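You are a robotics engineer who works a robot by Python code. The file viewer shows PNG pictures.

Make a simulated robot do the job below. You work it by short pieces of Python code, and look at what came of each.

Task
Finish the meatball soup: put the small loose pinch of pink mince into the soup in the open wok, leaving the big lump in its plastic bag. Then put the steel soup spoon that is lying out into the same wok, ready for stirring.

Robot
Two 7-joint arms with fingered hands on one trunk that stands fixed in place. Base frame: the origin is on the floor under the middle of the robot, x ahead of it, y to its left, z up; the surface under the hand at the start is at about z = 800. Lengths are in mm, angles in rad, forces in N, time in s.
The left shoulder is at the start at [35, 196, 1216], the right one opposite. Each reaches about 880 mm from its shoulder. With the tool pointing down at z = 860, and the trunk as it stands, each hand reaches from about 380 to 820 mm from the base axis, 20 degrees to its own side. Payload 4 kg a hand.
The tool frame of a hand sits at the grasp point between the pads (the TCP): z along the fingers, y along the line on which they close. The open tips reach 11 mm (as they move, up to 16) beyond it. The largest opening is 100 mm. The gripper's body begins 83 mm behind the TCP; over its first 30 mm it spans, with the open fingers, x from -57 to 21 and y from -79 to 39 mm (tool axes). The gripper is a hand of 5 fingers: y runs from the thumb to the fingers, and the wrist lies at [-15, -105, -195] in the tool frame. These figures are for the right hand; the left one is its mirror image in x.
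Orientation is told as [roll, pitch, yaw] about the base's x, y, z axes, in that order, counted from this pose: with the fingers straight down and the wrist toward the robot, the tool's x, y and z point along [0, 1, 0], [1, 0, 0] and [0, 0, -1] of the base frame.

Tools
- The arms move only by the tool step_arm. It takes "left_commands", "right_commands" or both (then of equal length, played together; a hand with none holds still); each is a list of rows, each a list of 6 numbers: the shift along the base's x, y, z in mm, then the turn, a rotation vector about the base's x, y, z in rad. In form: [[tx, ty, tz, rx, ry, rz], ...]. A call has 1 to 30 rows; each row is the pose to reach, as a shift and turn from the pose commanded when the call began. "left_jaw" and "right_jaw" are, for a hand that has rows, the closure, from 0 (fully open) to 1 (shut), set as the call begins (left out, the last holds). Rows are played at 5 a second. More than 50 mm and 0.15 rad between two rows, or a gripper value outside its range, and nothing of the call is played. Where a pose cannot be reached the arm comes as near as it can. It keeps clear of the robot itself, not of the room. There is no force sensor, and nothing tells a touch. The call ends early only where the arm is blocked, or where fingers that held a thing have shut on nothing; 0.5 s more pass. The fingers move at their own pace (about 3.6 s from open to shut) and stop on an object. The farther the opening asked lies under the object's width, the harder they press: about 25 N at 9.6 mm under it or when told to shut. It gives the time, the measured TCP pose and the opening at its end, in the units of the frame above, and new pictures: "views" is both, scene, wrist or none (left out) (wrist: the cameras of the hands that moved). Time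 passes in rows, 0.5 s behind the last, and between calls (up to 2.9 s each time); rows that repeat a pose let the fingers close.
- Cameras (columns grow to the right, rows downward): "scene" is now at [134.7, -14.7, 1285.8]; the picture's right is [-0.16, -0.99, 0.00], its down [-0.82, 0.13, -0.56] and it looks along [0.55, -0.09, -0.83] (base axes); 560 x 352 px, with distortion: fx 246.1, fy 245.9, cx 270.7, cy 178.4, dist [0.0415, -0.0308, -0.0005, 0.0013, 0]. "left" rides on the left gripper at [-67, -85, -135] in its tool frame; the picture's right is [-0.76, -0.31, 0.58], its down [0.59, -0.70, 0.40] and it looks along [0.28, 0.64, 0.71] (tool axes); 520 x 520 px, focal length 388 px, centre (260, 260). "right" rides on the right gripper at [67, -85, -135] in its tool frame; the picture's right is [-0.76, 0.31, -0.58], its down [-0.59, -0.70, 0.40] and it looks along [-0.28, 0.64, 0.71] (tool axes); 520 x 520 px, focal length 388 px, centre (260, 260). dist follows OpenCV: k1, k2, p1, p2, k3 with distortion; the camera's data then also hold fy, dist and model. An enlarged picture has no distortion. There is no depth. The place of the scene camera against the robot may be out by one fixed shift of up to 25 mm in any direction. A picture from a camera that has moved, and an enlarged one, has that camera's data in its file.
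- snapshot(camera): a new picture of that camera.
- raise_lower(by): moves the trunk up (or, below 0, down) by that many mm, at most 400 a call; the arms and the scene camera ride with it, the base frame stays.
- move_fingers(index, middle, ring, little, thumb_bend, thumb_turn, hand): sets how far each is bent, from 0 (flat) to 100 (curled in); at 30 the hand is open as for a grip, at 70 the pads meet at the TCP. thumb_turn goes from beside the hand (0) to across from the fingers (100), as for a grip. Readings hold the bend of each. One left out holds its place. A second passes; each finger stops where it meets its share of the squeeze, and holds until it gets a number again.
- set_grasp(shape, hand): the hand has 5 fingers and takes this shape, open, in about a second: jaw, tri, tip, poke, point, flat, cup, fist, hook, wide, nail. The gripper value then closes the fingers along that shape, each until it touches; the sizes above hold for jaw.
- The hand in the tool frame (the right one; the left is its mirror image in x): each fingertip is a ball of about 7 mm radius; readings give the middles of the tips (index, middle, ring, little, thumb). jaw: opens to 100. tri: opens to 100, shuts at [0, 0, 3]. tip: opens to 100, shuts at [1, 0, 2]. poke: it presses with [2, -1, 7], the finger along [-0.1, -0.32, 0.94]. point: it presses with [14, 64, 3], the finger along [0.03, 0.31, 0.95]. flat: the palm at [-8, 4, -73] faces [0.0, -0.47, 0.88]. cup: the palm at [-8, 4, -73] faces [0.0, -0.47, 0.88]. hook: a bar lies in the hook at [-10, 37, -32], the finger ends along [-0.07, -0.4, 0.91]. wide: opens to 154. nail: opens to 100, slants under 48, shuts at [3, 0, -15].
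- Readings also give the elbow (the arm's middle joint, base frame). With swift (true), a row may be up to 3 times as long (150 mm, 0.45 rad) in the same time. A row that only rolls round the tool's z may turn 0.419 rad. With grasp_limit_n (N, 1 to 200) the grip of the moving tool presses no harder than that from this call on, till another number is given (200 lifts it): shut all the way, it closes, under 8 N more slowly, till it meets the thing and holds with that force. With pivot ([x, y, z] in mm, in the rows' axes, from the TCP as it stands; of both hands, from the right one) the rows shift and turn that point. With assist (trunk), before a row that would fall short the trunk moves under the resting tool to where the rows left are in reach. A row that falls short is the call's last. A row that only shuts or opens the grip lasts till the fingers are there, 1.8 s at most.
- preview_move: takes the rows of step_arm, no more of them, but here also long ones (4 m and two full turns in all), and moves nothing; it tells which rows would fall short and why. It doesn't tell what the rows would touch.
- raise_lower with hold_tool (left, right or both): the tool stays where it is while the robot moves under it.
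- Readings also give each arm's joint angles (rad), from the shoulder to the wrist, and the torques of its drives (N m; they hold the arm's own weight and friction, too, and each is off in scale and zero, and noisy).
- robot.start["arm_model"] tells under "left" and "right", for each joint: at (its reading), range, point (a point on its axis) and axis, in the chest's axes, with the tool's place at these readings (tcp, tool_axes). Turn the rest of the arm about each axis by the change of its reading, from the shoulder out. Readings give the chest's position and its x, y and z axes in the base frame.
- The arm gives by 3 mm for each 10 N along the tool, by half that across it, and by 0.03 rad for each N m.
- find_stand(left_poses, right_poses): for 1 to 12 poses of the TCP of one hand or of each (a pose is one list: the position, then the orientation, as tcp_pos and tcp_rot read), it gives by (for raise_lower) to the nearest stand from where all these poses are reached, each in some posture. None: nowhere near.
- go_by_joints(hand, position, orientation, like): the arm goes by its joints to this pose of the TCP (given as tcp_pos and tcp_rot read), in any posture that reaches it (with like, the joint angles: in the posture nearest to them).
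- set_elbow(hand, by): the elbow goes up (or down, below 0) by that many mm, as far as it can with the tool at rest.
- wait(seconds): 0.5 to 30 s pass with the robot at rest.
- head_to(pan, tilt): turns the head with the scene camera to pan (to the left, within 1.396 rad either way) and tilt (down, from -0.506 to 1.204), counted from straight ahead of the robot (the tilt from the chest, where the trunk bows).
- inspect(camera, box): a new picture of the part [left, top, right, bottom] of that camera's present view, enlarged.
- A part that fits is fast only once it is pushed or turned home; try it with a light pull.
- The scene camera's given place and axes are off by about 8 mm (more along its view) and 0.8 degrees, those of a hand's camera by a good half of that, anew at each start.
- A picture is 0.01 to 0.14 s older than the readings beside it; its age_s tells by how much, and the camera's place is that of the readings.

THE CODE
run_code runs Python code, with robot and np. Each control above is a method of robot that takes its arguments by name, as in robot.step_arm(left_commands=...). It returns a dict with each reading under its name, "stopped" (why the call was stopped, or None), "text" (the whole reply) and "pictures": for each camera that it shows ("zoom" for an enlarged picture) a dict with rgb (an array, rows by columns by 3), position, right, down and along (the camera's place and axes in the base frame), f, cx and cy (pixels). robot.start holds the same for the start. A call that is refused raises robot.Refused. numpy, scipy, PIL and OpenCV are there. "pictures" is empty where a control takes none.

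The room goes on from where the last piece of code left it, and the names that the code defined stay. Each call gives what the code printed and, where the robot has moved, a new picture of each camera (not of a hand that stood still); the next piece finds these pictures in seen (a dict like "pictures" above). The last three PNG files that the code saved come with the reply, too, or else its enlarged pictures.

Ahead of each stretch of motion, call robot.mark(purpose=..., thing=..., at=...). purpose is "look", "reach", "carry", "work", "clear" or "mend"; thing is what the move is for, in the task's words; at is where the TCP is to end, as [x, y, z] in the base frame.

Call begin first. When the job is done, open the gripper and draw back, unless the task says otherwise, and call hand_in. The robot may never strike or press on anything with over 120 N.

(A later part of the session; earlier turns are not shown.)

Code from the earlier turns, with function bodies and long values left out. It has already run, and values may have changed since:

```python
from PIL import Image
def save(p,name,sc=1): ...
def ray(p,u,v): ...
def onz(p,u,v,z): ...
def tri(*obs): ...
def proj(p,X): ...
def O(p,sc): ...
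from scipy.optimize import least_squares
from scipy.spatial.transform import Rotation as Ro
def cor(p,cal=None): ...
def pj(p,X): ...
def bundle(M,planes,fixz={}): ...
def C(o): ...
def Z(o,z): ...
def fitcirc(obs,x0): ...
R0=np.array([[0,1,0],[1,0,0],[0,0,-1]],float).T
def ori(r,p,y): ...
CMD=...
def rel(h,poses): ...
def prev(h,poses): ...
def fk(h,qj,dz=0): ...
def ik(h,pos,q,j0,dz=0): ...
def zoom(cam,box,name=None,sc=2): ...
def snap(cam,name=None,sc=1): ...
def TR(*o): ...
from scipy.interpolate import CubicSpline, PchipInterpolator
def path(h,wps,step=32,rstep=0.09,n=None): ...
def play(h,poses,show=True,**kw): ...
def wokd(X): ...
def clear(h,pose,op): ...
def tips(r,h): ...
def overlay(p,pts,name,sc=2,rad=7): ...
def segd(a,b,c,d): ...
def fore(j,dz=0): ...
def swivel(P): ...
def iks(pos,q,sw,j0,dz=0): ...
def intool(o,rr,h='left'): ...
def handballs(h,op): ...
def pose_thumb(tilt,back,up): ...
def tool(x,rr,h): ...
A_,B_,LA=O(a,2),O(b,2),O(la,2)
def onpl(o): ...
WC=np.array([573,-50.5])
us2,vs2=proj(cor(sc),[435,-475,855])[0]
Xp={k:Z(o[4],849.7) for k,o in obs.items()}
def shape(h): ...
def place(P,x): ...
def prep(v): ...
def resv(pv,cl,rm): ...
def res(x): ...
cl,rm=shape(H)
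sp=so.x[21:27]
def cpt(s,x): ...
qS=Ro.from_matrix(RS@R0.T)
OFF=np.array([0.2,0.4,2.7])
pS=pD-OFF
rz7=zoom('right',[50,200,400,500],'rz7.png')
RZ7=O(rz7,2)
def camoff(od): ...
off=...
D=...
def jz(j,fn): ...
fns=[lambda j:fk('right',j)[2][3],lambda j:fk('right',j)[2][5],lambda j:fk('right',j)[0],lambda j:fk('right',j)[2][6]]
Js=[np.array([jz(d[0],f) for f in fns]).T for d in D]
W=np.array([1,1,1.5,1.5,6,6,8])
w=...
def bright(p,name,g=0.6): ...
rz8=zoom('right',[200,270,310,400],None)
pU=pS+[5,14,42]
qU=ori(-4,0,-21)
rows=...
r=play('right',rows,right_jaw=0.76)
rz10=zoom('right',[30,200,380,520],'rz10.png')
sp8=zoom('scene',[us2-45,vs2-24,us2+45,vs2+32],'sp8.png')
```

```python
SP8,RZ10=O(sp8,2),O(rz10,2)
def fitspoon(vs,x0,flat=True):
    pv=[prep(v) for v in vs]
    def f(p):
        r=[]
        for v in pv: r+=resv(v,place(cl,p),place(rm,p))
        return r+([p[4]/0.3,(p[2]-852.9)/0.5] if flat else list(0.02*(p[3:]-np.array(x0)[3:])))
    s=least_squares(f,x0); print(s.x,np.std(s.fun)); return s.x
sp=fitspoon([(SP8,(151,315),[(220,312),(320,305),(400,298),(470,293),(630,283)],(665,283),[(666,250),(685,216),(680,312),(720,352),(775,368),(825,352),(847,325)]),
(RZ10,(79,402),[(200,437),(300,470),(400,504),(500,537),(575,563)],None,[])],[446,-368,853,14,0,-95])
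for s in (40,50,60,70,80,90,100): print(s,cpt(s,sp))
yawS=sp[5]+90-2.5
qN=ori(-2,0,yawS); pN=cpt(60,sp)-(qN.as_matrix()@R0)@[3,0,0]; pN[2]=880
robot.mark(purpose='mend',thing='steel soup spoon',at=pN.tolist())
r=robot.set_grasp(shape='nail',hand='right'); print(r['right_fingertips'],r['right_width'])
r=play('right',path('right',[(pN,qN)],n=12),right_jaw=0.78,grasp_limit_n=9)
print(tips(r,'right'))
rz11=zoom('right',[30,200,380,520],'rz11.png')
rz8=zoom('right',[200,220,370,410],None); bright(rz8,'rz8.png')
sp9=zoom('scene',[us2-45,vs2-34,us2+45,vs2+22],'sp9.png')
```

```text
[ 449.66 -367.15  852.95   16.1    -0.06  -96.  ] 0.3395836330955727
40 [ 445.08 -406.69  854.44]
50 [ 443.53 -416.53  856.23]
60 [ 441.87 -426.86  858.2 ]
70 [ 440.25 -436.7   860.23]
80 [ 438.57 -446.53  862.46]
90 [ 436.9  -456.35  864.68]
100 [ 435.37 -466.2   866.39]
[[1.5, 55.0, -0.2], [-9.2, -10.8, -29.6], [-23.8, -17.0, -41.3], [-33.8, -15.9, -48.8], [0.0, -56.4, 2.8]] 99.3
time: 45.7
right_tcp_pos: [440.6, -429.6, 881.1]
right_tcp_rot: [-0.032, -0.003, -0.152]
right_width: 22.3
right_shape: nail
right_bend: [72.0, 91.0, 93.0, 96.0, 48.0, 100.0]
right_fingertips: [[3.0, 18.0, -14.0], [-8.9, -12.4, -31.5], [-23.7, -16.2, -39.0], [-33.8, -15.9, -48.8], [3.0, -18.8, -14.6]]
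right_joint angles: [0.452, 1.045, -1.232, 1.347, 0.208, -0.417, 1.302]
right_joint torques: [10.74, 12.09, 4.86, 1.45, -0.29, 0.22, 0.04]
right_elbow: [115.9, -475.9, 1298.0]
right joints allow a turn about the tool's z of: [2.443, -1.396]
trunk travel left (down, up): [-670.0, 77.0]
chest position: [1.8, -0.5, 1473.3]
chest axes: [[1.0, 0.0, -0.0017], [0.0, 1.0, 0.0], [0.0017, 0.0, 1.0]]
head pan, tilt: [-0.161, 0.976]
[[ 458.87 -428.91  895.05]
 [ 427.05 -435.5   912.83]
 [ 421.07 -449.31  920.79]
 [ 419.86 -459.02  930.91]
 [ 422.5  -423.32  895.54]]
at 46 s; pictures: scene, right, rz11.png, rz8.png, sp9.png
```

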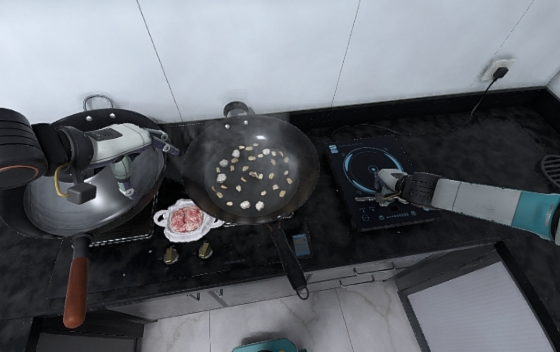

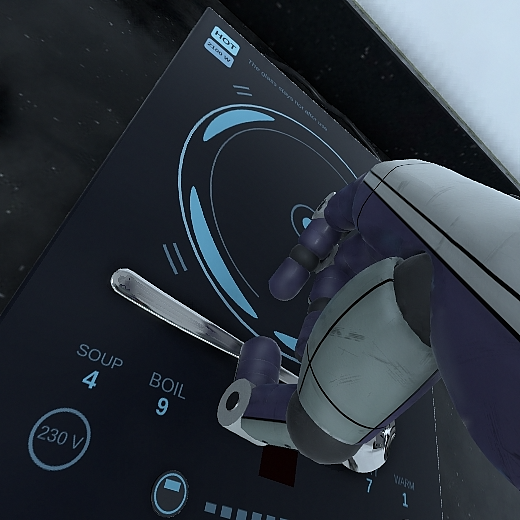

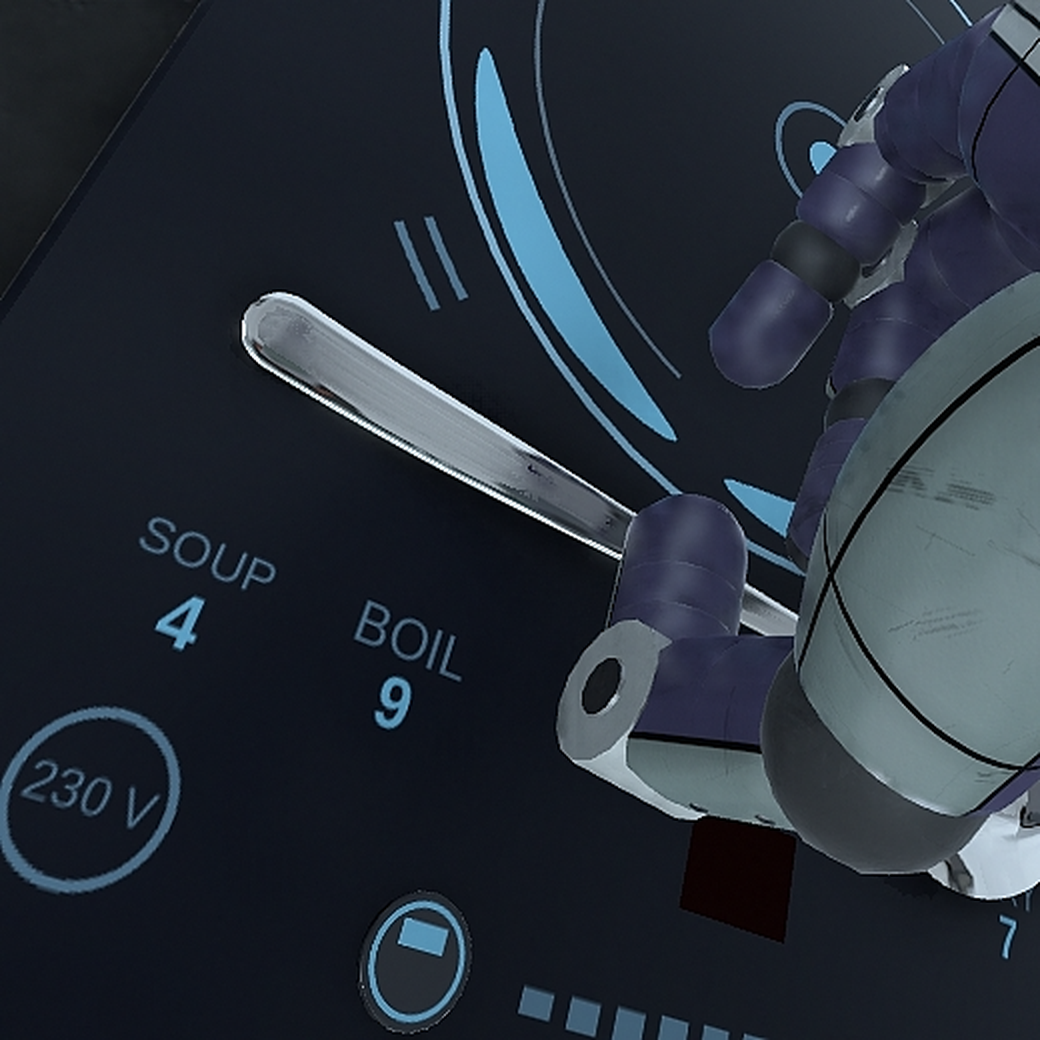

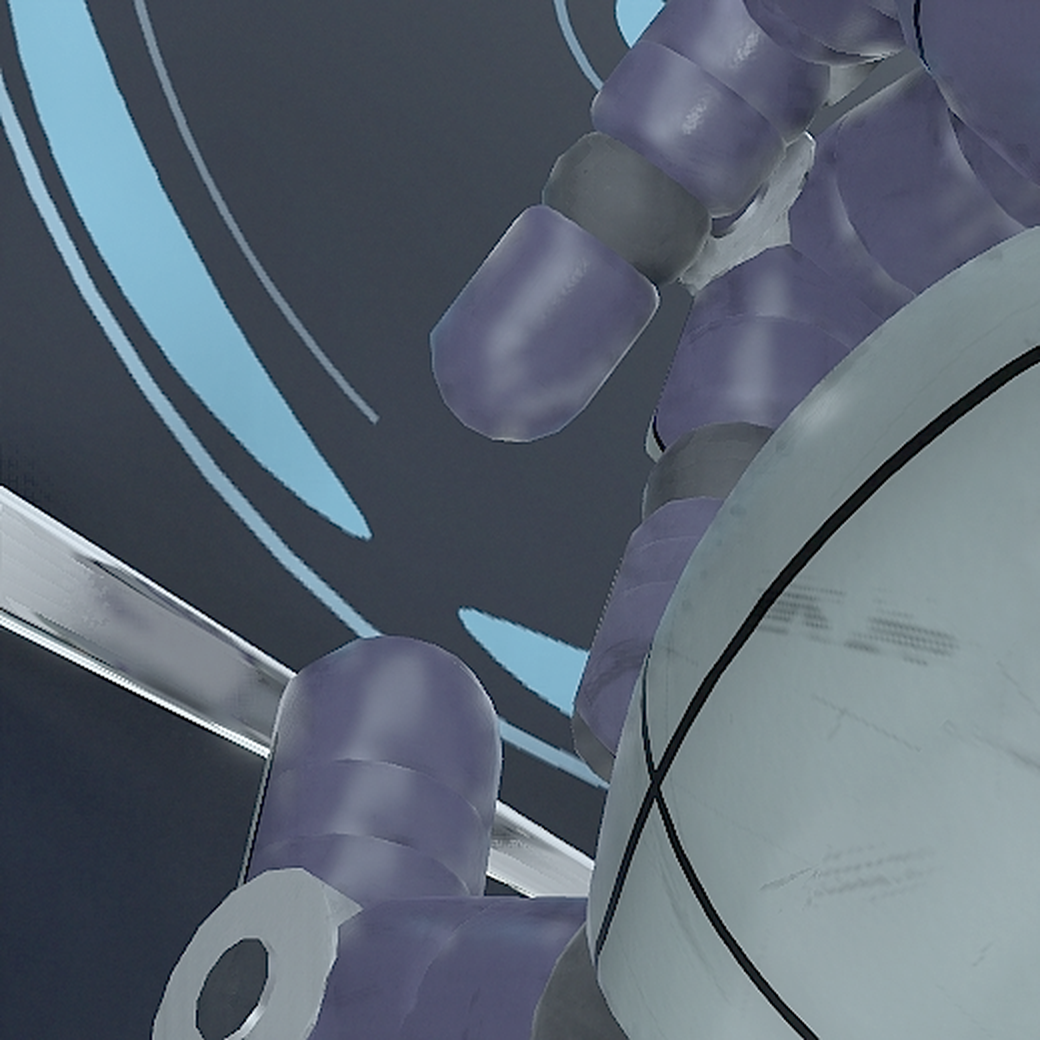

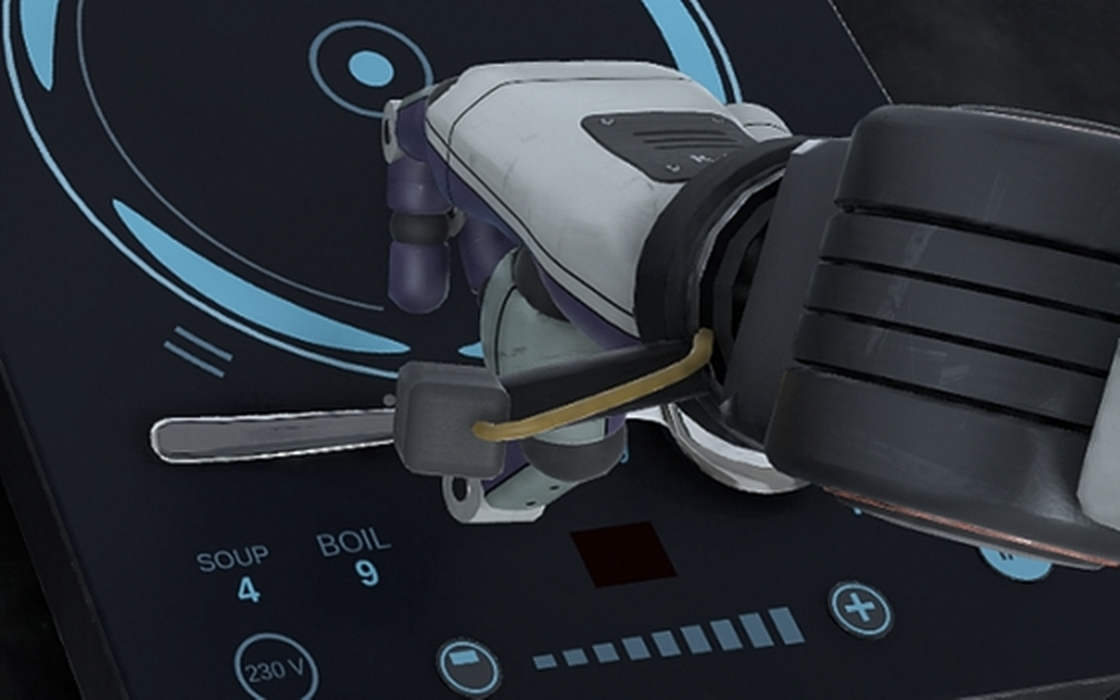

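```python
RZ11=O(rz11,2)
off=camoff({'thin':RZ11(680,377),'dBL':RZ11(681,907),'dBR':RZ11(784,942),'tick':RZ11(398,222),'tick2':RZ11(463,299),'L':RZ11(462,681)})
OFF2=np.array(r['right_tcp_pos'])+off-CMD['right'][0]; print(off,OFF2)
OFFm=(OFF+OFF2)/2
sg=56; qN=ori(-10,0,yawS); RS=qN.as_matrix()@R0
g=cpt(sg,sp); g[2]=861.6; g[1]-=-0.8
pD=g-RS@[3,-0.4,-14.3]; pS=pD-OFFm; print(pD)
robot.mark(purpose='reach',thing='steel soup spoon',at=pD.tolist())
r=play('right',path('right',[(pS,qN)],step=11))
print(tips(r,'right'))
def upf(r):
    J=np.array([jz(r['right_joint angles'],f) for f in fns]).T; e=np.array(r['right_joint torques'])-J@w
    print(e,'upward N',round(-(J[:,2]*W)@(e*W)/((J[:,2]*W)@(J[:,2]*W)),1))
upf(r)
rz12=zoom('right',[30,200,380,520],None)
overlay(rz12,np.r_[tips(r,'right')[[0,4]],place(cl[::10],sp)],'o7.png',rad=[7,7]+[0.4]*26)
```

```text
[-0.87 -1.08 -0.37] [-1.7  -0.85  0.73]
[ 442.1  -427.57  848.04]
time: 47.3
right_tcp_pos: [443.4, -427.5, 847.7]
right_tcp_rot: [-0.174, 0.003, -0.149]
right_width: 22.3
right_shape: nail
right_bend: [72.0, 91.0, 94.0, 96.0, 48.0, 100.0]
right_fingertips: [[3.0, 18.0, -14.0], [-8.9, -12.4, -31.5], [-23.8, -16.7, -40.7], [-33.8, -15.9, -48.8], [3.0, -18.8, -14.6]]
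right_joint angles: [0.435, 0.925, -1.215, 1.248, 0.082, -0.536, 1.292]
right_joint torques: [11.17, 11.27, 4.7, 1.7, -0.55, -0.03, 0.04]
right_elbow: [124.5, -449.0, 1271.1]
right joints allow a turn about the tool's z of: [1.92, -1.396]
trunk travel left (down, up): [-670.0, 77.0]
chest position: [1.9, -0.5, 1473.3]
chest axes: [[1.0, 0.0, -0.0017], [0.0, 1.0, 0.0], [0.0017, 0.0, 1.0]]
head pan, tilt: [-0.161, 0.976]
[[ 462.04 -424.86  860.92]
 [ 430.74 -428.95  880.3 ]
 [ 424.58 -441.25  891.96]
 [ 424.15 -449.73  901.66]
 [ 425.66 -419.29  861.62]]
[ 0.68 -0.24 -0.47  0.04 -0.13 -0.04  0.03] upward N -0.4
at 47 s; pictures: scene, right, o7.png
```

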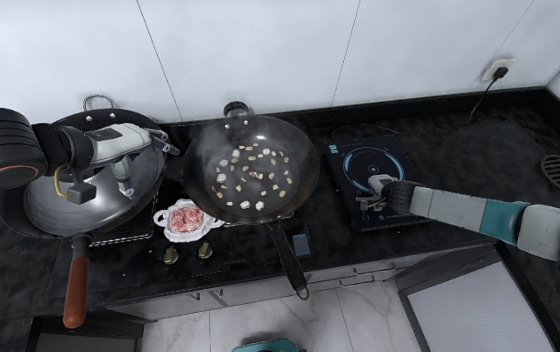

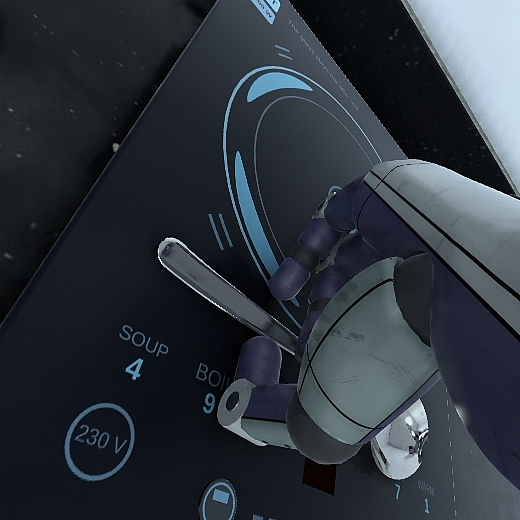

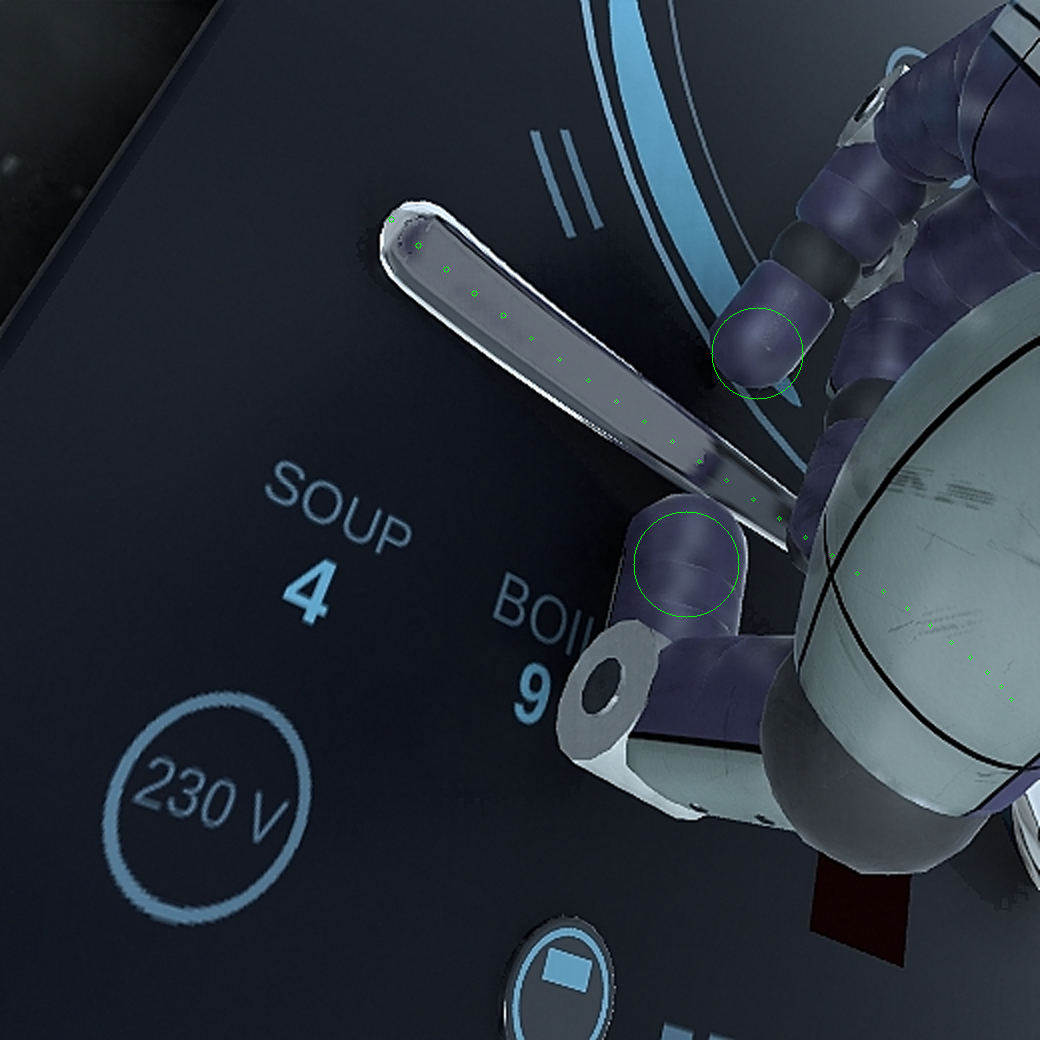

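```python
r=play('right',[(pS+[0,0,-0.5],qN)]*4,right_jaw=1.0,grasp_limit_n=6)
print(tips(r,'right')); upf(r)
rz13=zoom('right',[130,200,450,520],'rz13.png')
rz8=zoom('right',[210,260,330,390],None); bright(rz8,'rz8.png')
```

```text
time: 49.3
right_tcp_pos: [443.7, -425.9, 850.5]
right_tcp_rot: [-0.173, 0.001, -0.149]
right_width: 1.2
right_shape: nail
right_bend: [78.0, 98.0, 99.0, 100.0, 47.0, 100.0]
right_fingertips: [[4.2, 7.1, -15.8], [-7.9, -14.5, -43.4], [-22.8, -19.1, -49.3], [-32.1, -18.3, -58.4], [2.8, -10.2, -14.9]]
right_joint angles: [0.436, 0.929, -1.215, 1.253, 0.084, -0.536, 1.29]
right_joint torques: [9.53, 10.98, 3.71, 1.07, -0.33, 0.01, 0.07]
right_elbow: [124.6, -452.9, 1268.3]
right joints allow a turn about the tool's z of: [1.92, -1.396]
trunk travel left (down, up): [-670.0, 77.0]
chest position: [1.4, -0.2, 1473.3]
chest axes: [[1.0, 0.0, -0.0014], [0.0, 1.0, -0.0002], [0.0014, 0.0002, 1.0]]
head pan, tilt: [-0.161, 0.976]
[[ 451.75 -420.18  865.33]
 [ 429.36 -424.06  894.63]
 [ 422.79 -436.89  903.01]
 [ 422.46 -444.52  913.57]
 [ 434.42 -419.12  864.71]]
[-0.96 -0.56 -1.48 -0.6   0.09 -0.01  0.06] upward N 3.4
at 49 s; pictures: scene, right, rz13.png, rz8.png
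```

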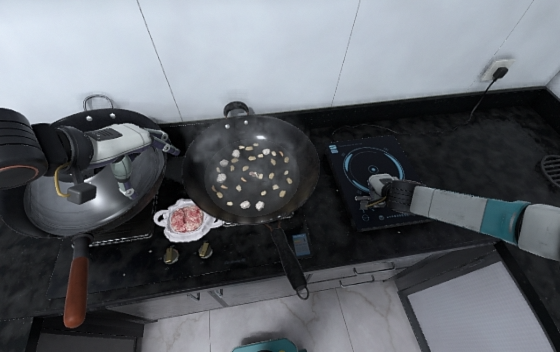

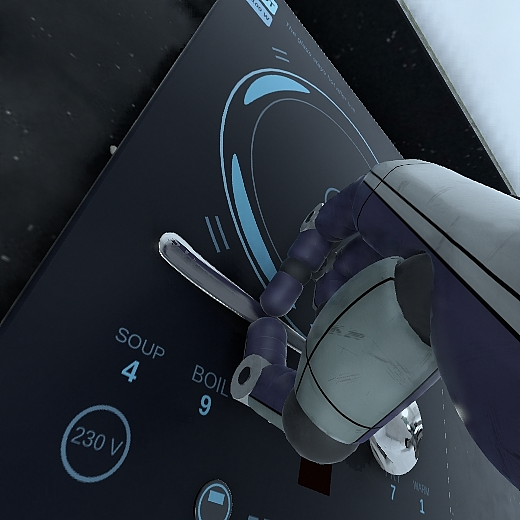

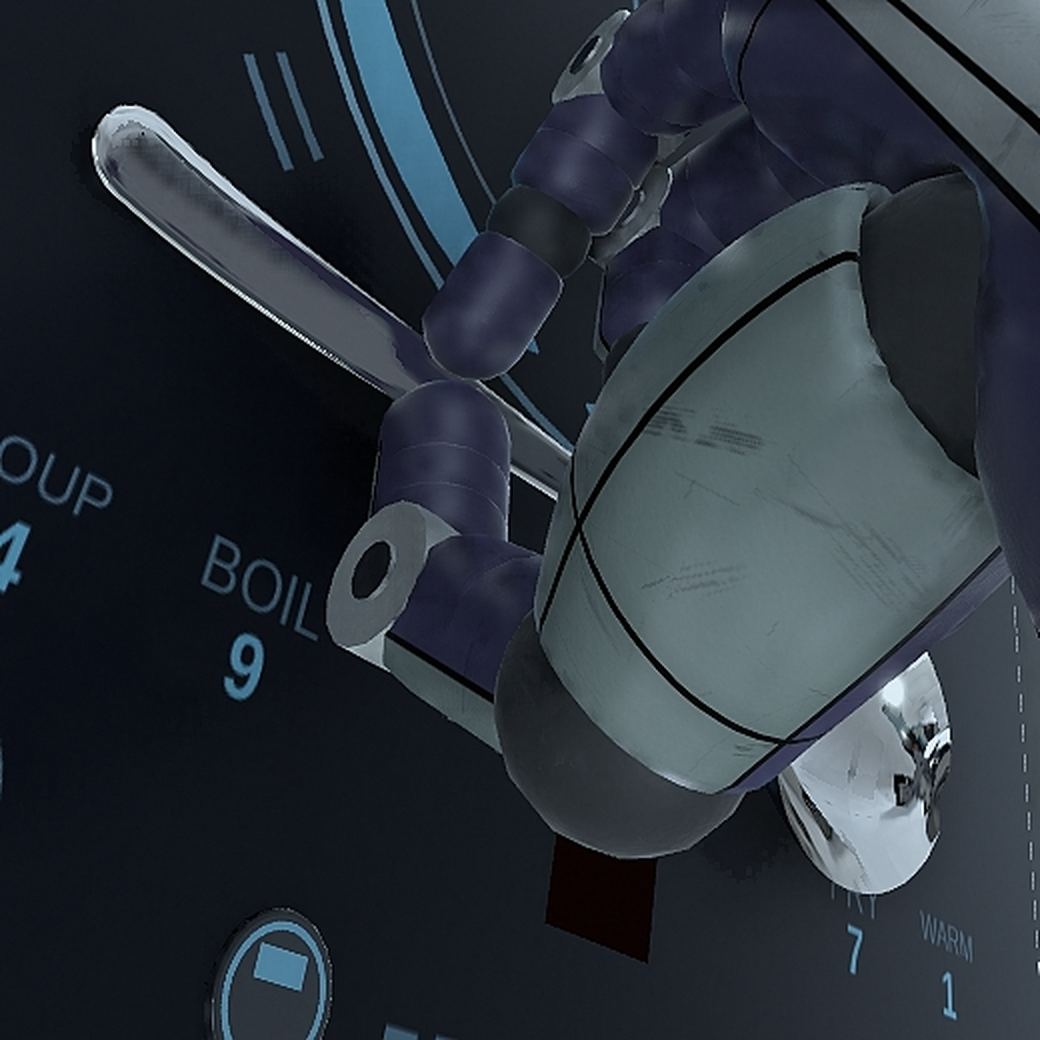

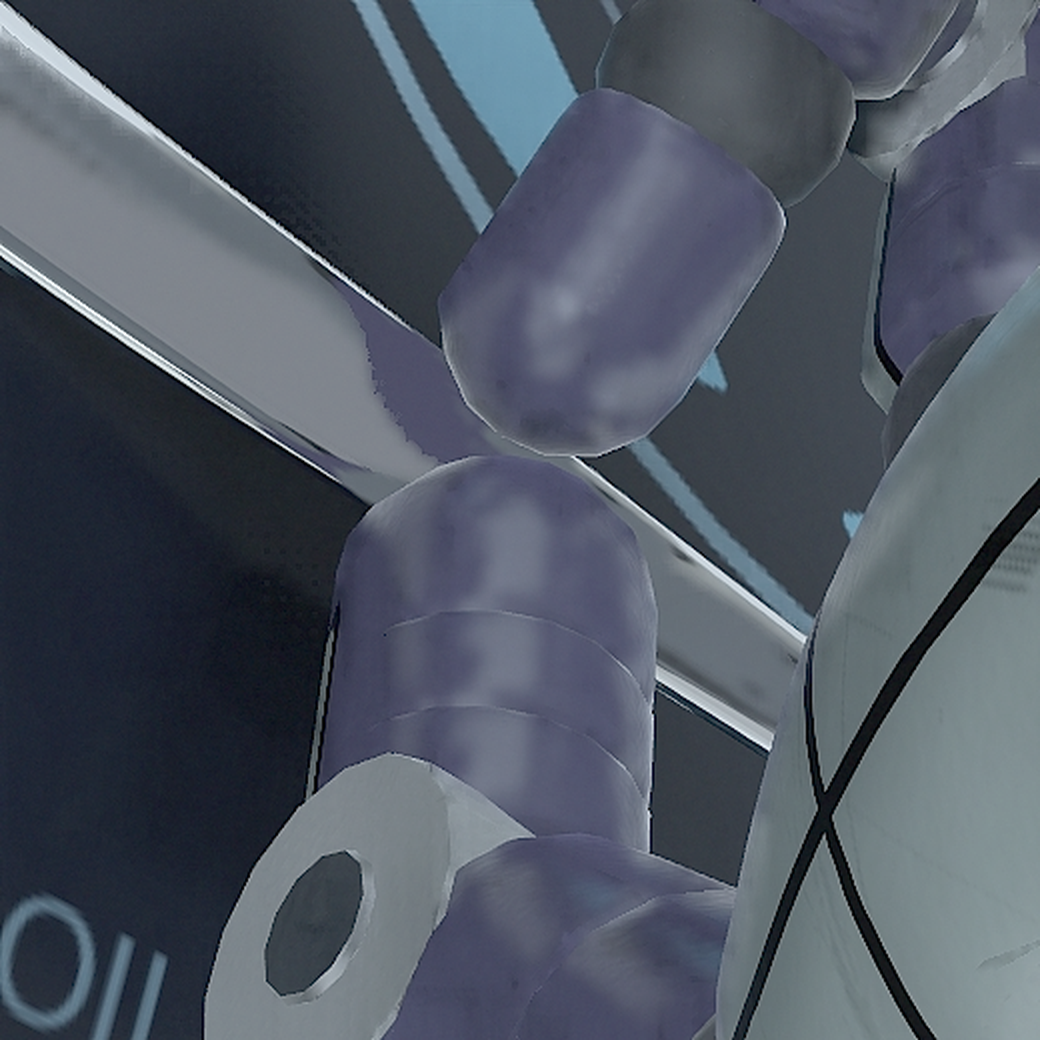

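```python
robot.mark(purpose='carry',thing='steel soup spoon',at=[435,-32,905])
r=play('right',[(pS+[0,0,z],qN) for z in (5,11,18,25,30)])
print(tips(r,'right'))
rz14=zoom('right',[130,200,450,520],'rz14.png')
sp9=zoom('scene',[us2-45,vs2-34,us2+45,vs2+22],'sp9.png')
```

```text
time: 50.9
right_tcp_pos: [441.7, -426.3, 879.7]
right_tcp_rot: [-0.173, 0.001, -0.149]
right_width: 0.5
right_shape: nail
right_bend: [78.0, 100.0, 100.0, 100.0, 47.0, 100.0]
right_fingertips: [[3.9, 7.0, -16.4], [-8.2, -14.9, -49.4], [-23.9, -19.5, -54.3], [-31.6, -17.1, -61.9], [2.8, -10.2, -14.9]]
right_joint angles: [0.443, 1.004, -1.21, 1.379, 0.131, -0.597, 1.265]
right_joint torques: [10.56, 11.64, 5.29, 1.82, -0.45, 0.13, 0.09]
right_elbow: [119.0, -470.2, 1288.0]
right joints allow a turn about the tool's z of: [2.269, -0.524]
trunk travel left (down, up): [-670.0, 77.0]
chest position: [1.9, -0.5, 1473.3]
chest axes: [[1.0, 0.0, -0.0017], [0.0, 1.0, 0.0], [0.0017, 0.0, 1.0]]
head pan, tilt: [-0.161, 0.976]
[[ 449.63 -420.75  895.18]
 [ 427.08 -423.67  929.79]
 [ 420.37 -437.45  937.32]
 [ 421.82 -444.02  946.13]
 [ 432.42 -419.52  893.91]]
at 51 s; pictures: scene, right, rz14.png, sp9.png
```

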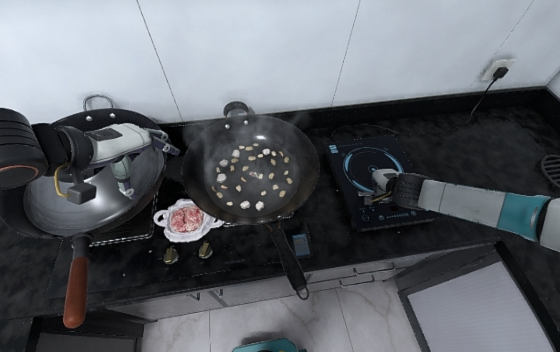

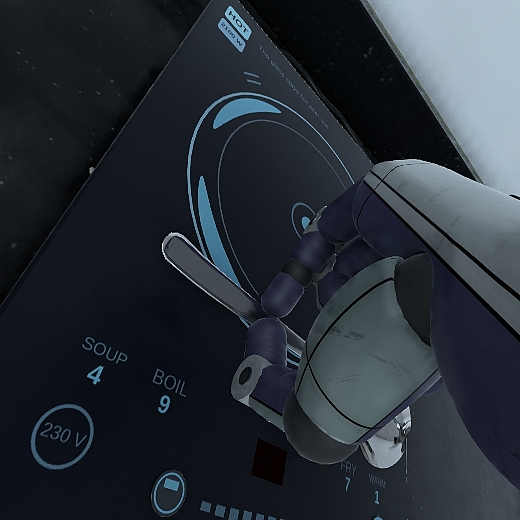

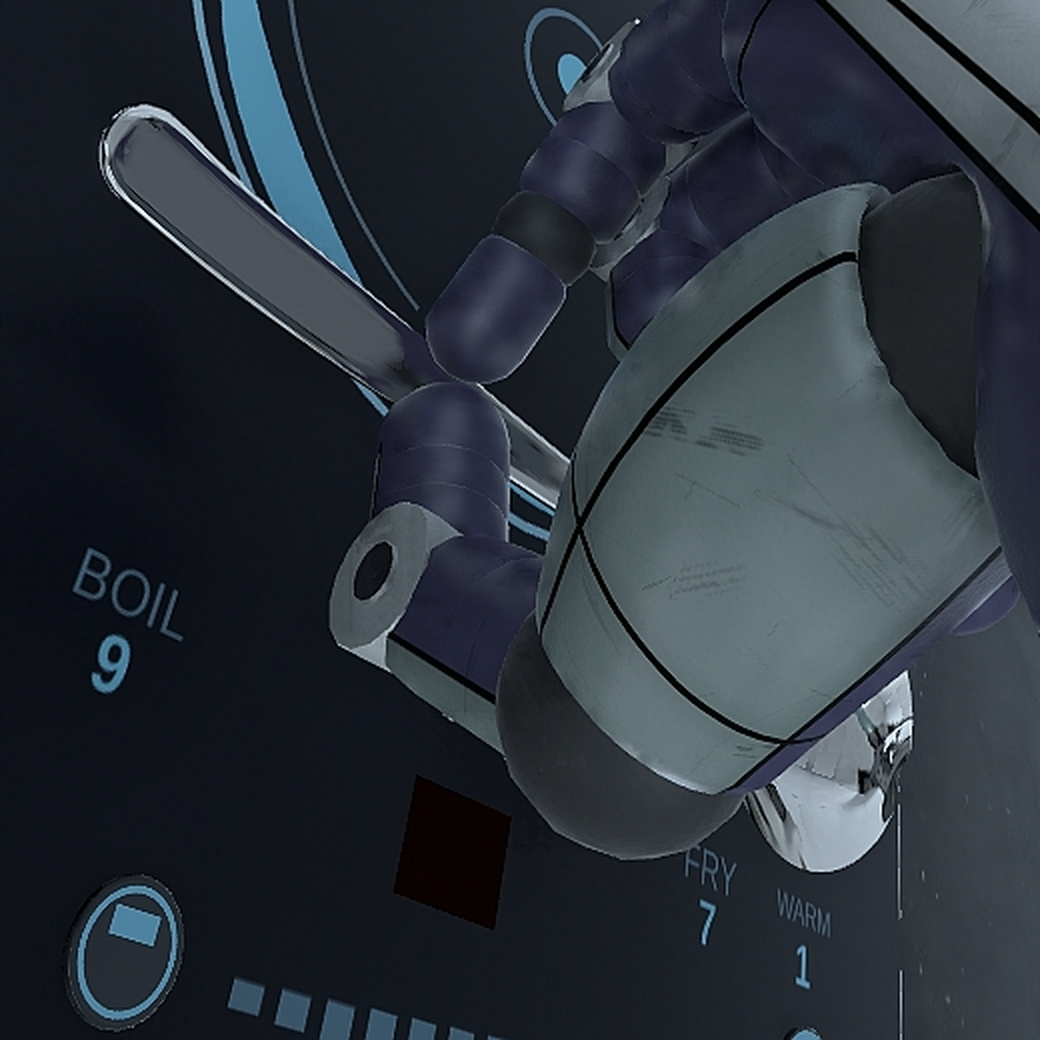

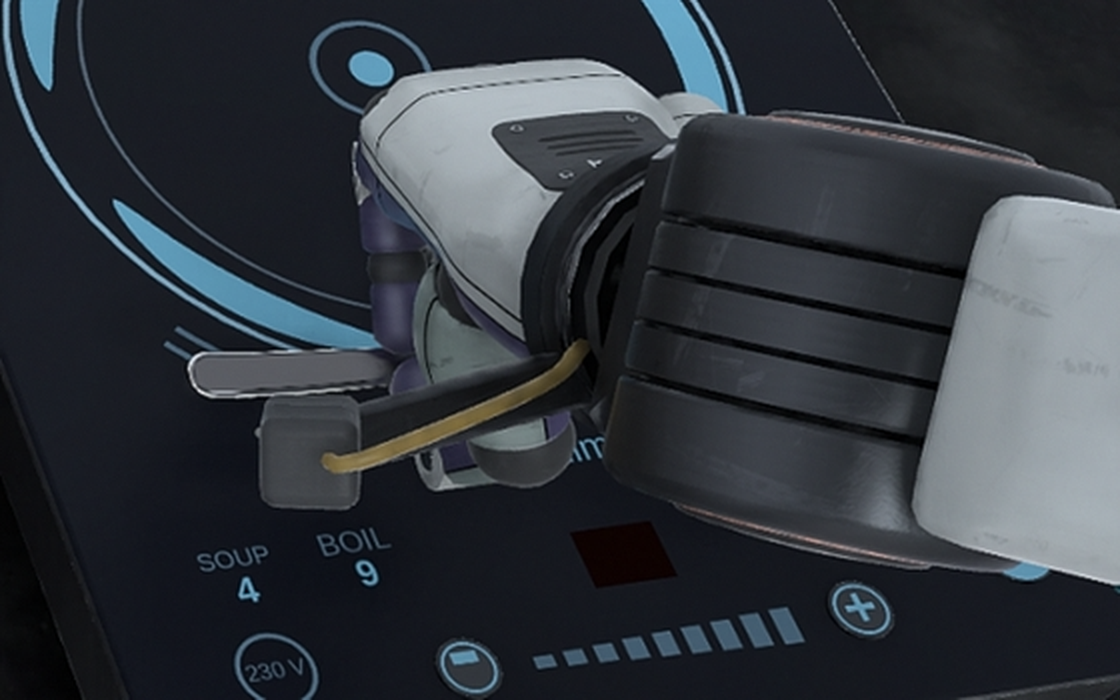

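```python
rz15=zoom('right',[130,200,450,520],None)
RZ14,SP9=O(rz14,2),O(sp9,2)
sph=fitspoon([(SP9,(188,377),[(250,373),(320,372),(380,370)],None,[]),
(RZ14,(112,118),[(200,203),(300,292),(380,358),(520,445),(560,478)],None,[(748,796),(775,843),(822,872),(870,850),(900,790),(914,715),(908,672)])],[449,-367,888,12,5,-96],flat=False)
print('bowl centre',place(np.array([153.5,0,0]),sph),'grip',cpt(53,sph),tool(cpt(53,sph),r,'right'))
overlay(rz15,np.r_[place(cl[::10],sph),place(rm[::14],sph)],'o7.png',rad=0.4)
```

```text
[ 449.83 -366.63  885.52   15.21    3.54  -94.8 ] 0.41217930766199873
bowl centre [ 437.02 -519.3   876.04] grip [ 444.31 -419.74  886.11] [ 5.67  1.6  -7.5 ]
at 51 s; pictures: o7.png
```

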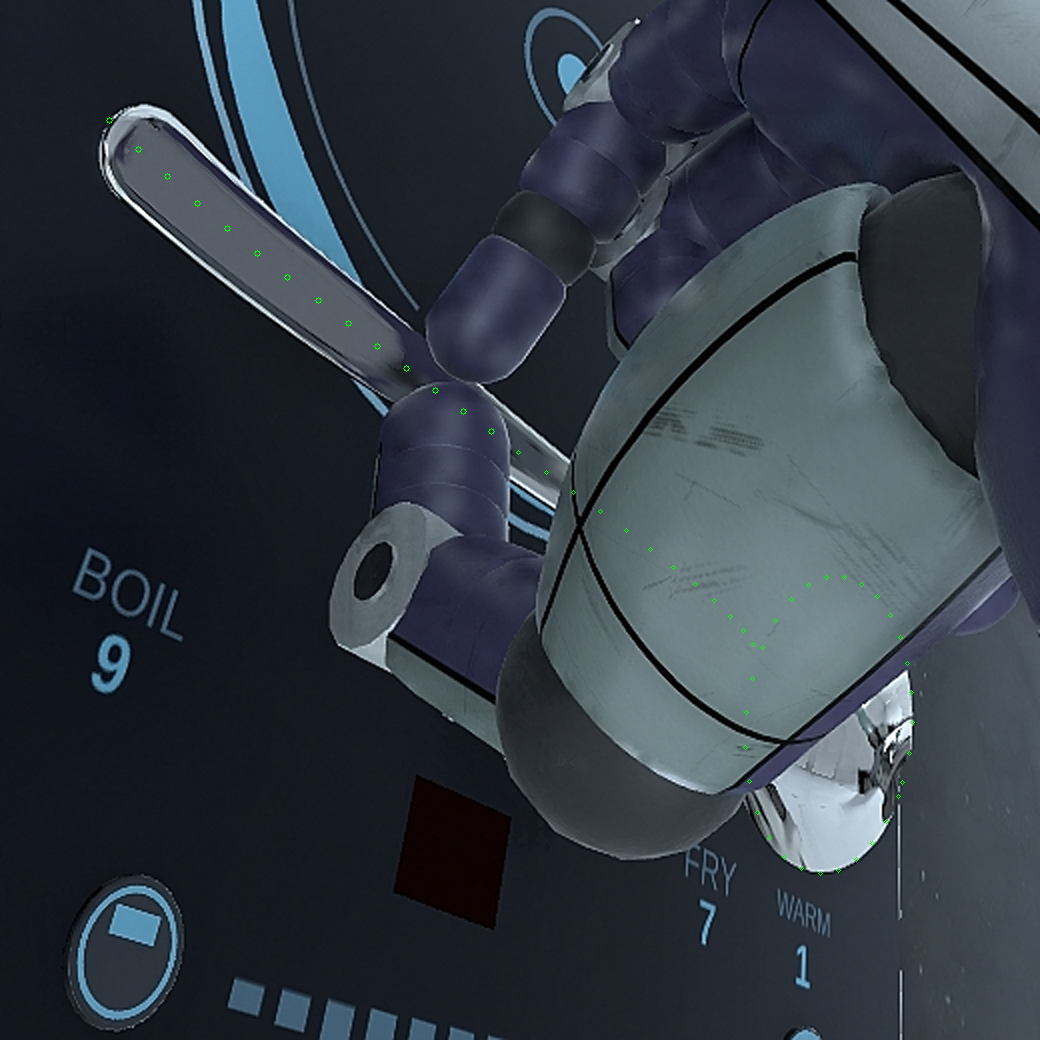

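```python
def inhand(sph,r):
    Rt=Ro.from_euler('xyz',r['right_tcp_rot']).as_matrix()@R0
    return Rt.T@(sph[:3]-r['right_tcp_pos']),Rt.T@Ro.from_euler('xyz',sph[3:],degrees=True).as_matrix()
tS,RSp=inhand(sph,r)
th,ph=np.meshgrid(np.linspace(0,np.pi/2,10),np.linspace(0,2*np.pi,17))
bowl=np.c_[153.5+24.6*(np.sin(th)*np.cos(ph)).ravel(),22.6*(np.sin(th)*np.sin(ph)).ravel(),11.1-14.3*np.cos(th).ravel()]
SPTS=np.r_[cl[::10],bowl]
INN=PchipInterpolator([0,60,100,120,140,154,175,190,207],[852,853,860,869,879,887,906,926,952])
def target(rend,pitch,roll=3,ang=172):
    e=np.array([np.cos(np.radians(ang)),np.sin(np.radians(ang))])
    return np.r_[WC+e*(rend-2),INN(rend)+1.5,roll,pitch,ang-180]
def handfor(x):
    Rt=Ro.from_euler('xyz',x[3:],degrees=True).as_matrix()@RSp.T
    return x[:3]-Rt@tS-OFFm,Ro.from_matrix(Rt@R0.T)
def gap(P): rr=np.linalg.norm(P[:,:2]-WC,axis=1); i=np.argmin(P[:,2]-INN(rr)); return round(P[i,2]-float(INN(rr[i])),1),round(rr[i])
for pt in (26,27,28,29): print(pt,gap(place(bowl,target(194,pt))))
xT=target(194,28); pT,qT=handfor(xT); print(pT,qT.as_euler('xyz',degrees=True))
eT=qT.as_euler('xyz',degrees=True)
pP=pT+[12,-2,20]
pp=path('right',[([448,-400,955],ori(-10,0,-2)),([472,-280,1003],ori(-8,2,25)),([472,-130,995],ori(2,7,58)),([452,-48,955],ori(eT[0]-2,eT[1]-1,eT[2]-4)),(pP,qT)],step=26,rstep=0.1)
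ok=True
for p in pp:
    Rt=p[1].as_matrix()@R0; P=p[0]+(tS+SPTS@RSp.T)@Rt.T
    d=min(wokd(x) for x in P[::2]); c=clear('right',(p[0]+[0,0,5],p[1]),0)[0]; print(p[0],round(d),c); ok&=d>12 and c>12
pv=prev('right',pp+[(pT,qT)])
if ok and 'fall short' not in pv['text']:
    robot.mark(purpose='carry',thing='steel soup spoon',at=pT.tolist())
    r=play('right',pp)
    rz16=zoom('right',[100,180,450,520],'rz16.png')
    lz=zoom('left',[340,150,520,330],'lz.png')
    sc=snap('scene'); u,v=proj(cor(sc),[480,-35,900])[0]
    sz=zoom('scene',[u-60,v-42,u+60,v+42],'sz.png')
```

```text
26 (np.float64(6.8), 40)
27 (np.float64(4.1), 41)
28 (np.float64(1.4), 42)
29 (np.float64(-1.2), 44)
[435.28 -34.34 902.  ] [14.4  12.37 84.35]
[ 442.97 -426.58  883.48] 144 114.1
[ 443.49 -423.65  900.47] 135 120.7
[ 444.86 -416.36  925.23] 122 132.0
[ 446.94 -405.56  947.4 ] 111 141.3
[ 449.79 -392.1   962.73] 100 131.6
[ 455.19 -371.81  976.48] 86 117.3
[ 461.79 -346.46  988.48] 72 95.6
[ 467.83 -318.72  997.53] 63 74.6
[ 471.55 -291.29 1002.45] 59 57.9
[ 472.   -265.87 1002.92] 56 46.7
[ 472.   -239.74 1002.37] 57 43.2
[ 472.   -213.07 1001.33] 39 44.9
[ 472.   -186.54  999.86] 28 52.0
[ 472.   -160.87  997.98] 35 63.3
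[ 472.   -136.76  995.73] 57 73.9
[ 470.81 -113.86  992.14] 79 81.2
[466.07 -90.73 984.66] 74 85.1
[459.64 -69.53 973.83] 64 79.6
[453.65 -52.61 960.38] 52 66.8
[449.97 -42.43 944.04] 39 53.1
[448.04 -37.83 928.66] 29 40.4
[447.28 -36.34 922.  ] 25 34.9
every row is in reach
right fingertips at the last pose, as now bent (base frame): [[436.0, -24.0, 918.0], [454.0, -42.0, 951.0], [469.0, -47.0, 953.0], [480.0, -45.0, 958.0], [435.0, -41.0, 921.0]]
STOPPED stopped in row 21 (right hand): the held thing left the tool; the commanded pose is now the measured one
time: 55.4
right_tcp_pos: [448.5, -38.7, 933.9]
right_tcp_rot: [0.251, 0.211, 1.457]
right_width: 0.0
right_shape: nail
right_bend: [79.0, 100.0, 100.0, 100.0, 98.0, 100.0]
right_fingertips: [[4.5, 4.5, -17.2], [-7.9, -16.2, -49.1], [-22.5, -19.3, -55.3], [-31.7, -17.9, -61.2], [3.9, -7.0, -15.7]]
right_joint angles: [0.965, 0.384, -1.573, 1.103, 1.676, -0.948, -0.812]
right_joint torques: [17.2, 1.72, 5.23, 3.01, 0.32, 0.16, 0.15]
right_elbow: [292.9, -294.1, 1284.8]
right joints allow a turn about the tool's z of: [2.443, -0.524]
trunk travel left (down, up): [-669.0, 77.0]
chest position: [2.7, 0.5, 1472.8]
chest axes: [[1.0, 0.0, -0.0019], [0.0, 1.0, -0.0003], [0.0019, 0.0003, 1.0]]
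head pan, tilt: [-0.161, 0.976]
stopped in row 21 (right hand): the held thing left the tool; the commanded pose is now the measured one
at 56 s; pictures: scene, right, rz16.png, lz.png, sz.png
```

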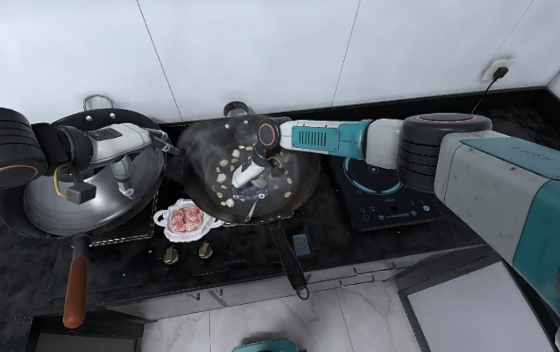

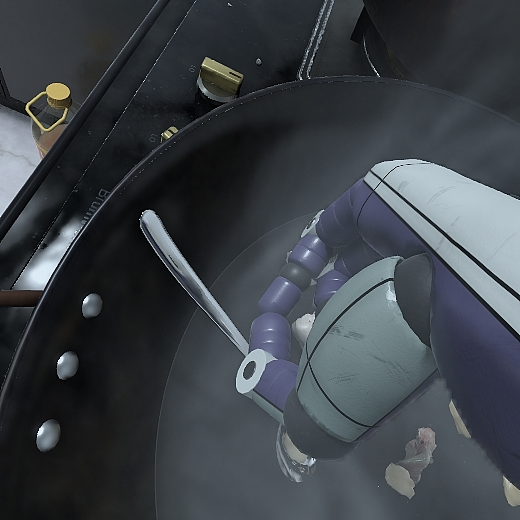

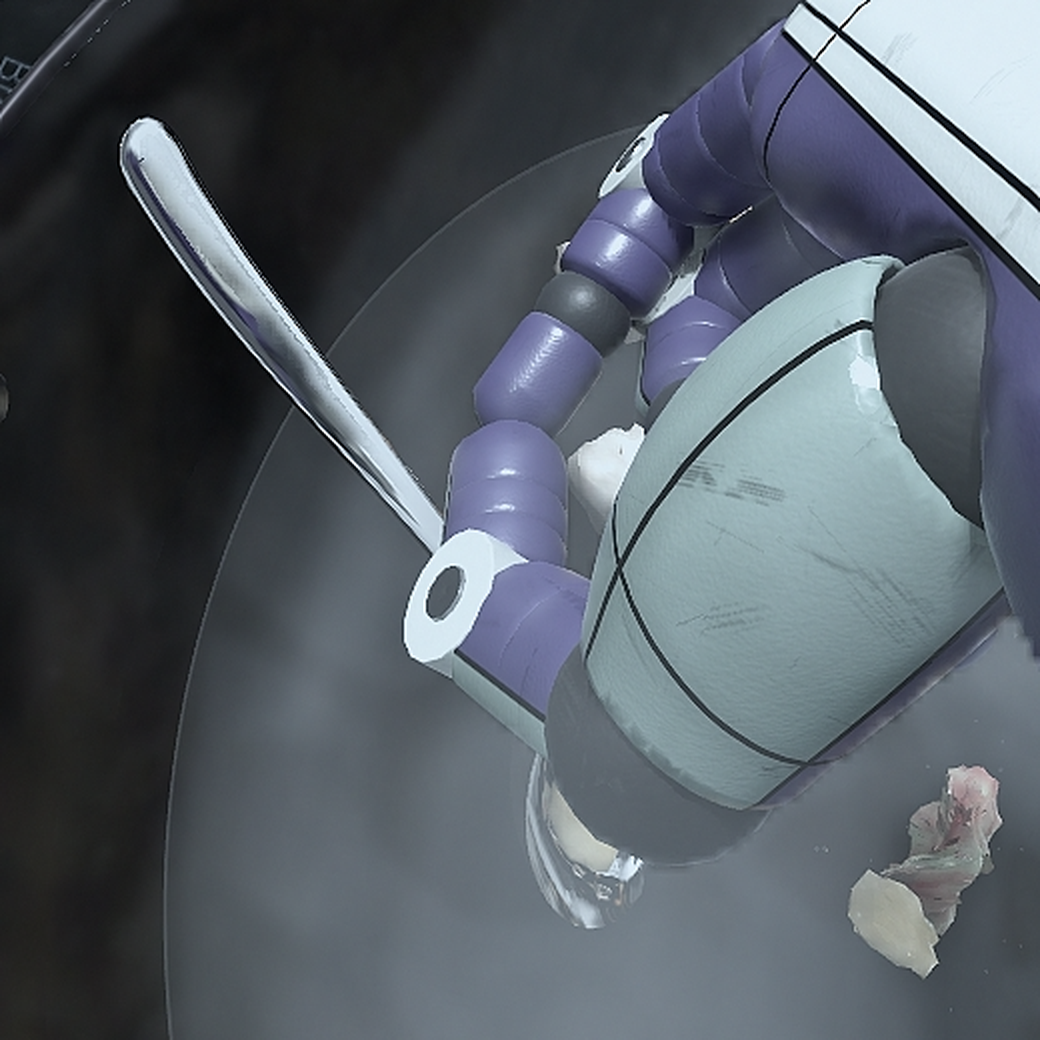

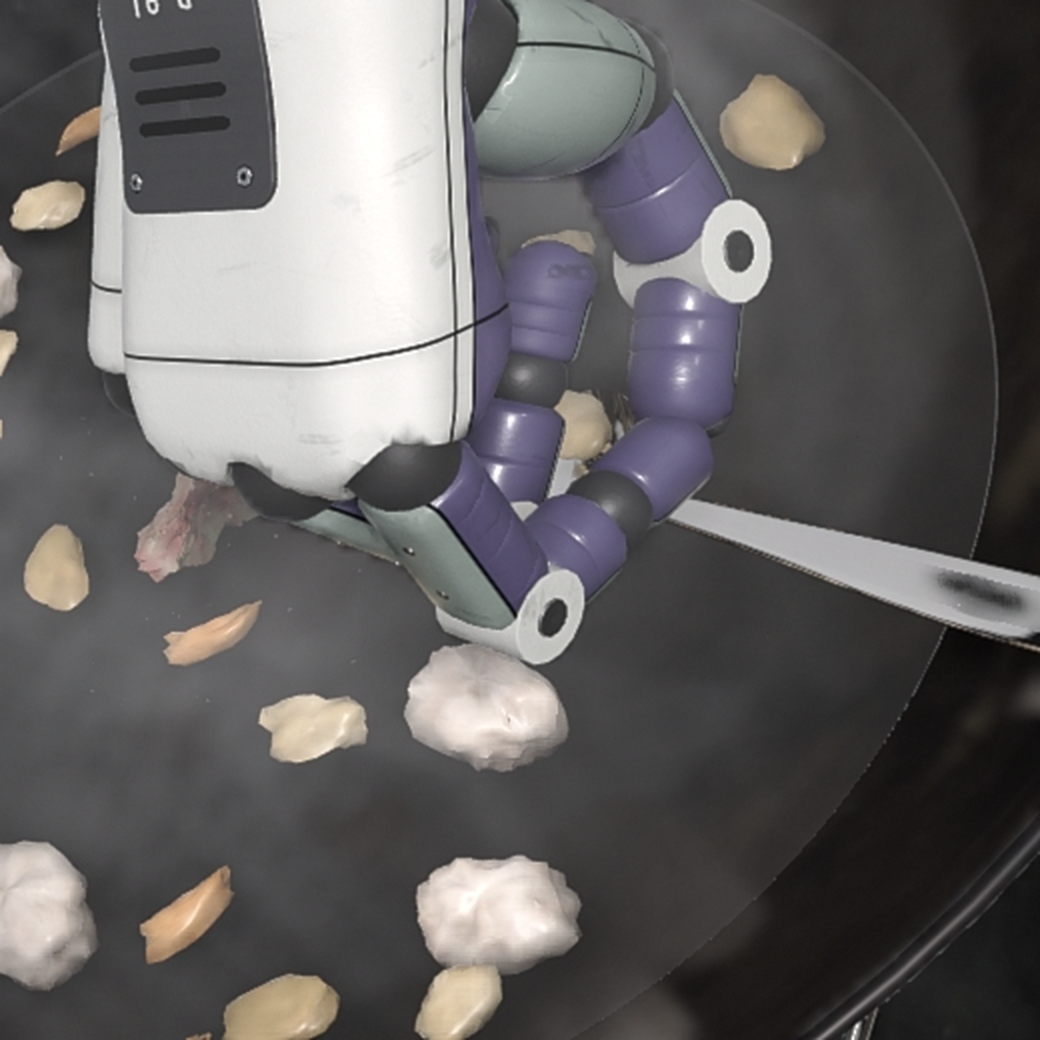

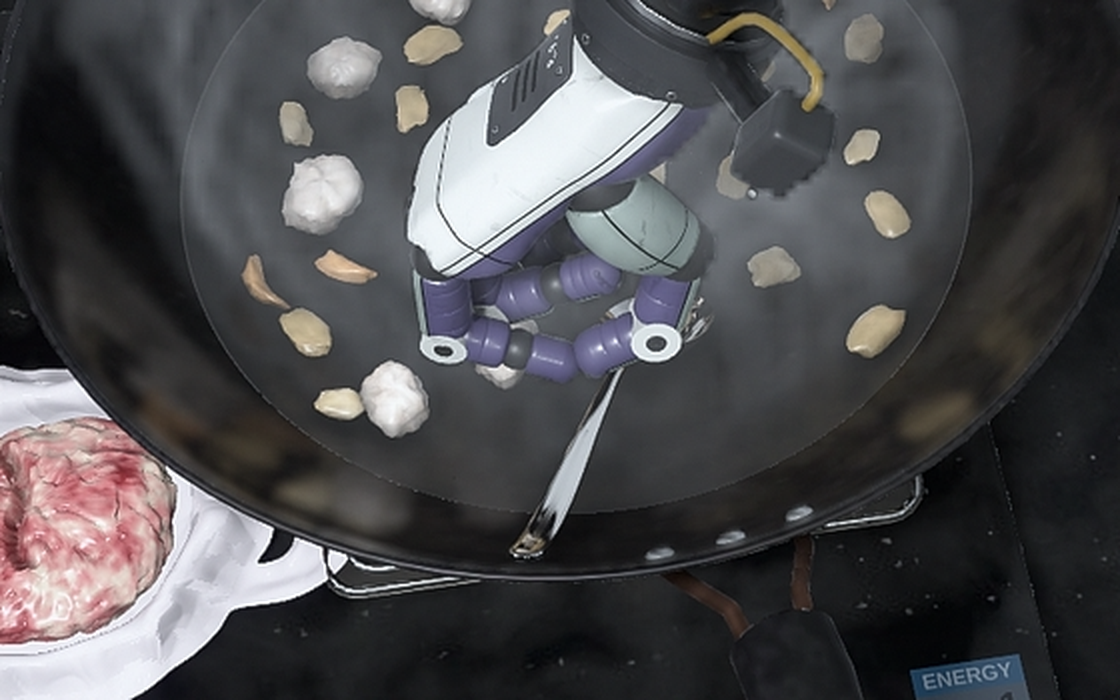

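```python
CMD['right']=[np.array(r['right_tcp_pos'],float),Ro.from_euler('xyz',r['right_tcp_rot'])]
SZ=O(sz,2)
print('before',Z(B_(484,621),886),Z(B_(586,627),886),'at the stop',Z(SZ(394,399),886),Z(SZ(500,348),886))
lz2=zoom('left',[300,130,520,350],'lz2.png')
sz2=zoom('scene',[u-60,v-42,u+60,v+42],'sz2.png')
rz17=zoom('right',[100,180,450,520],'rz17.png')
```

```text
before [464.81 -15.26 886.  ] [455.28 -58.26 886.  ] at the stop [478.22  29.12 886.  ] [493.65 -10.91 886.  ]
at 56 s; pictures: lz2.png, sz2.png, rz17.png
```

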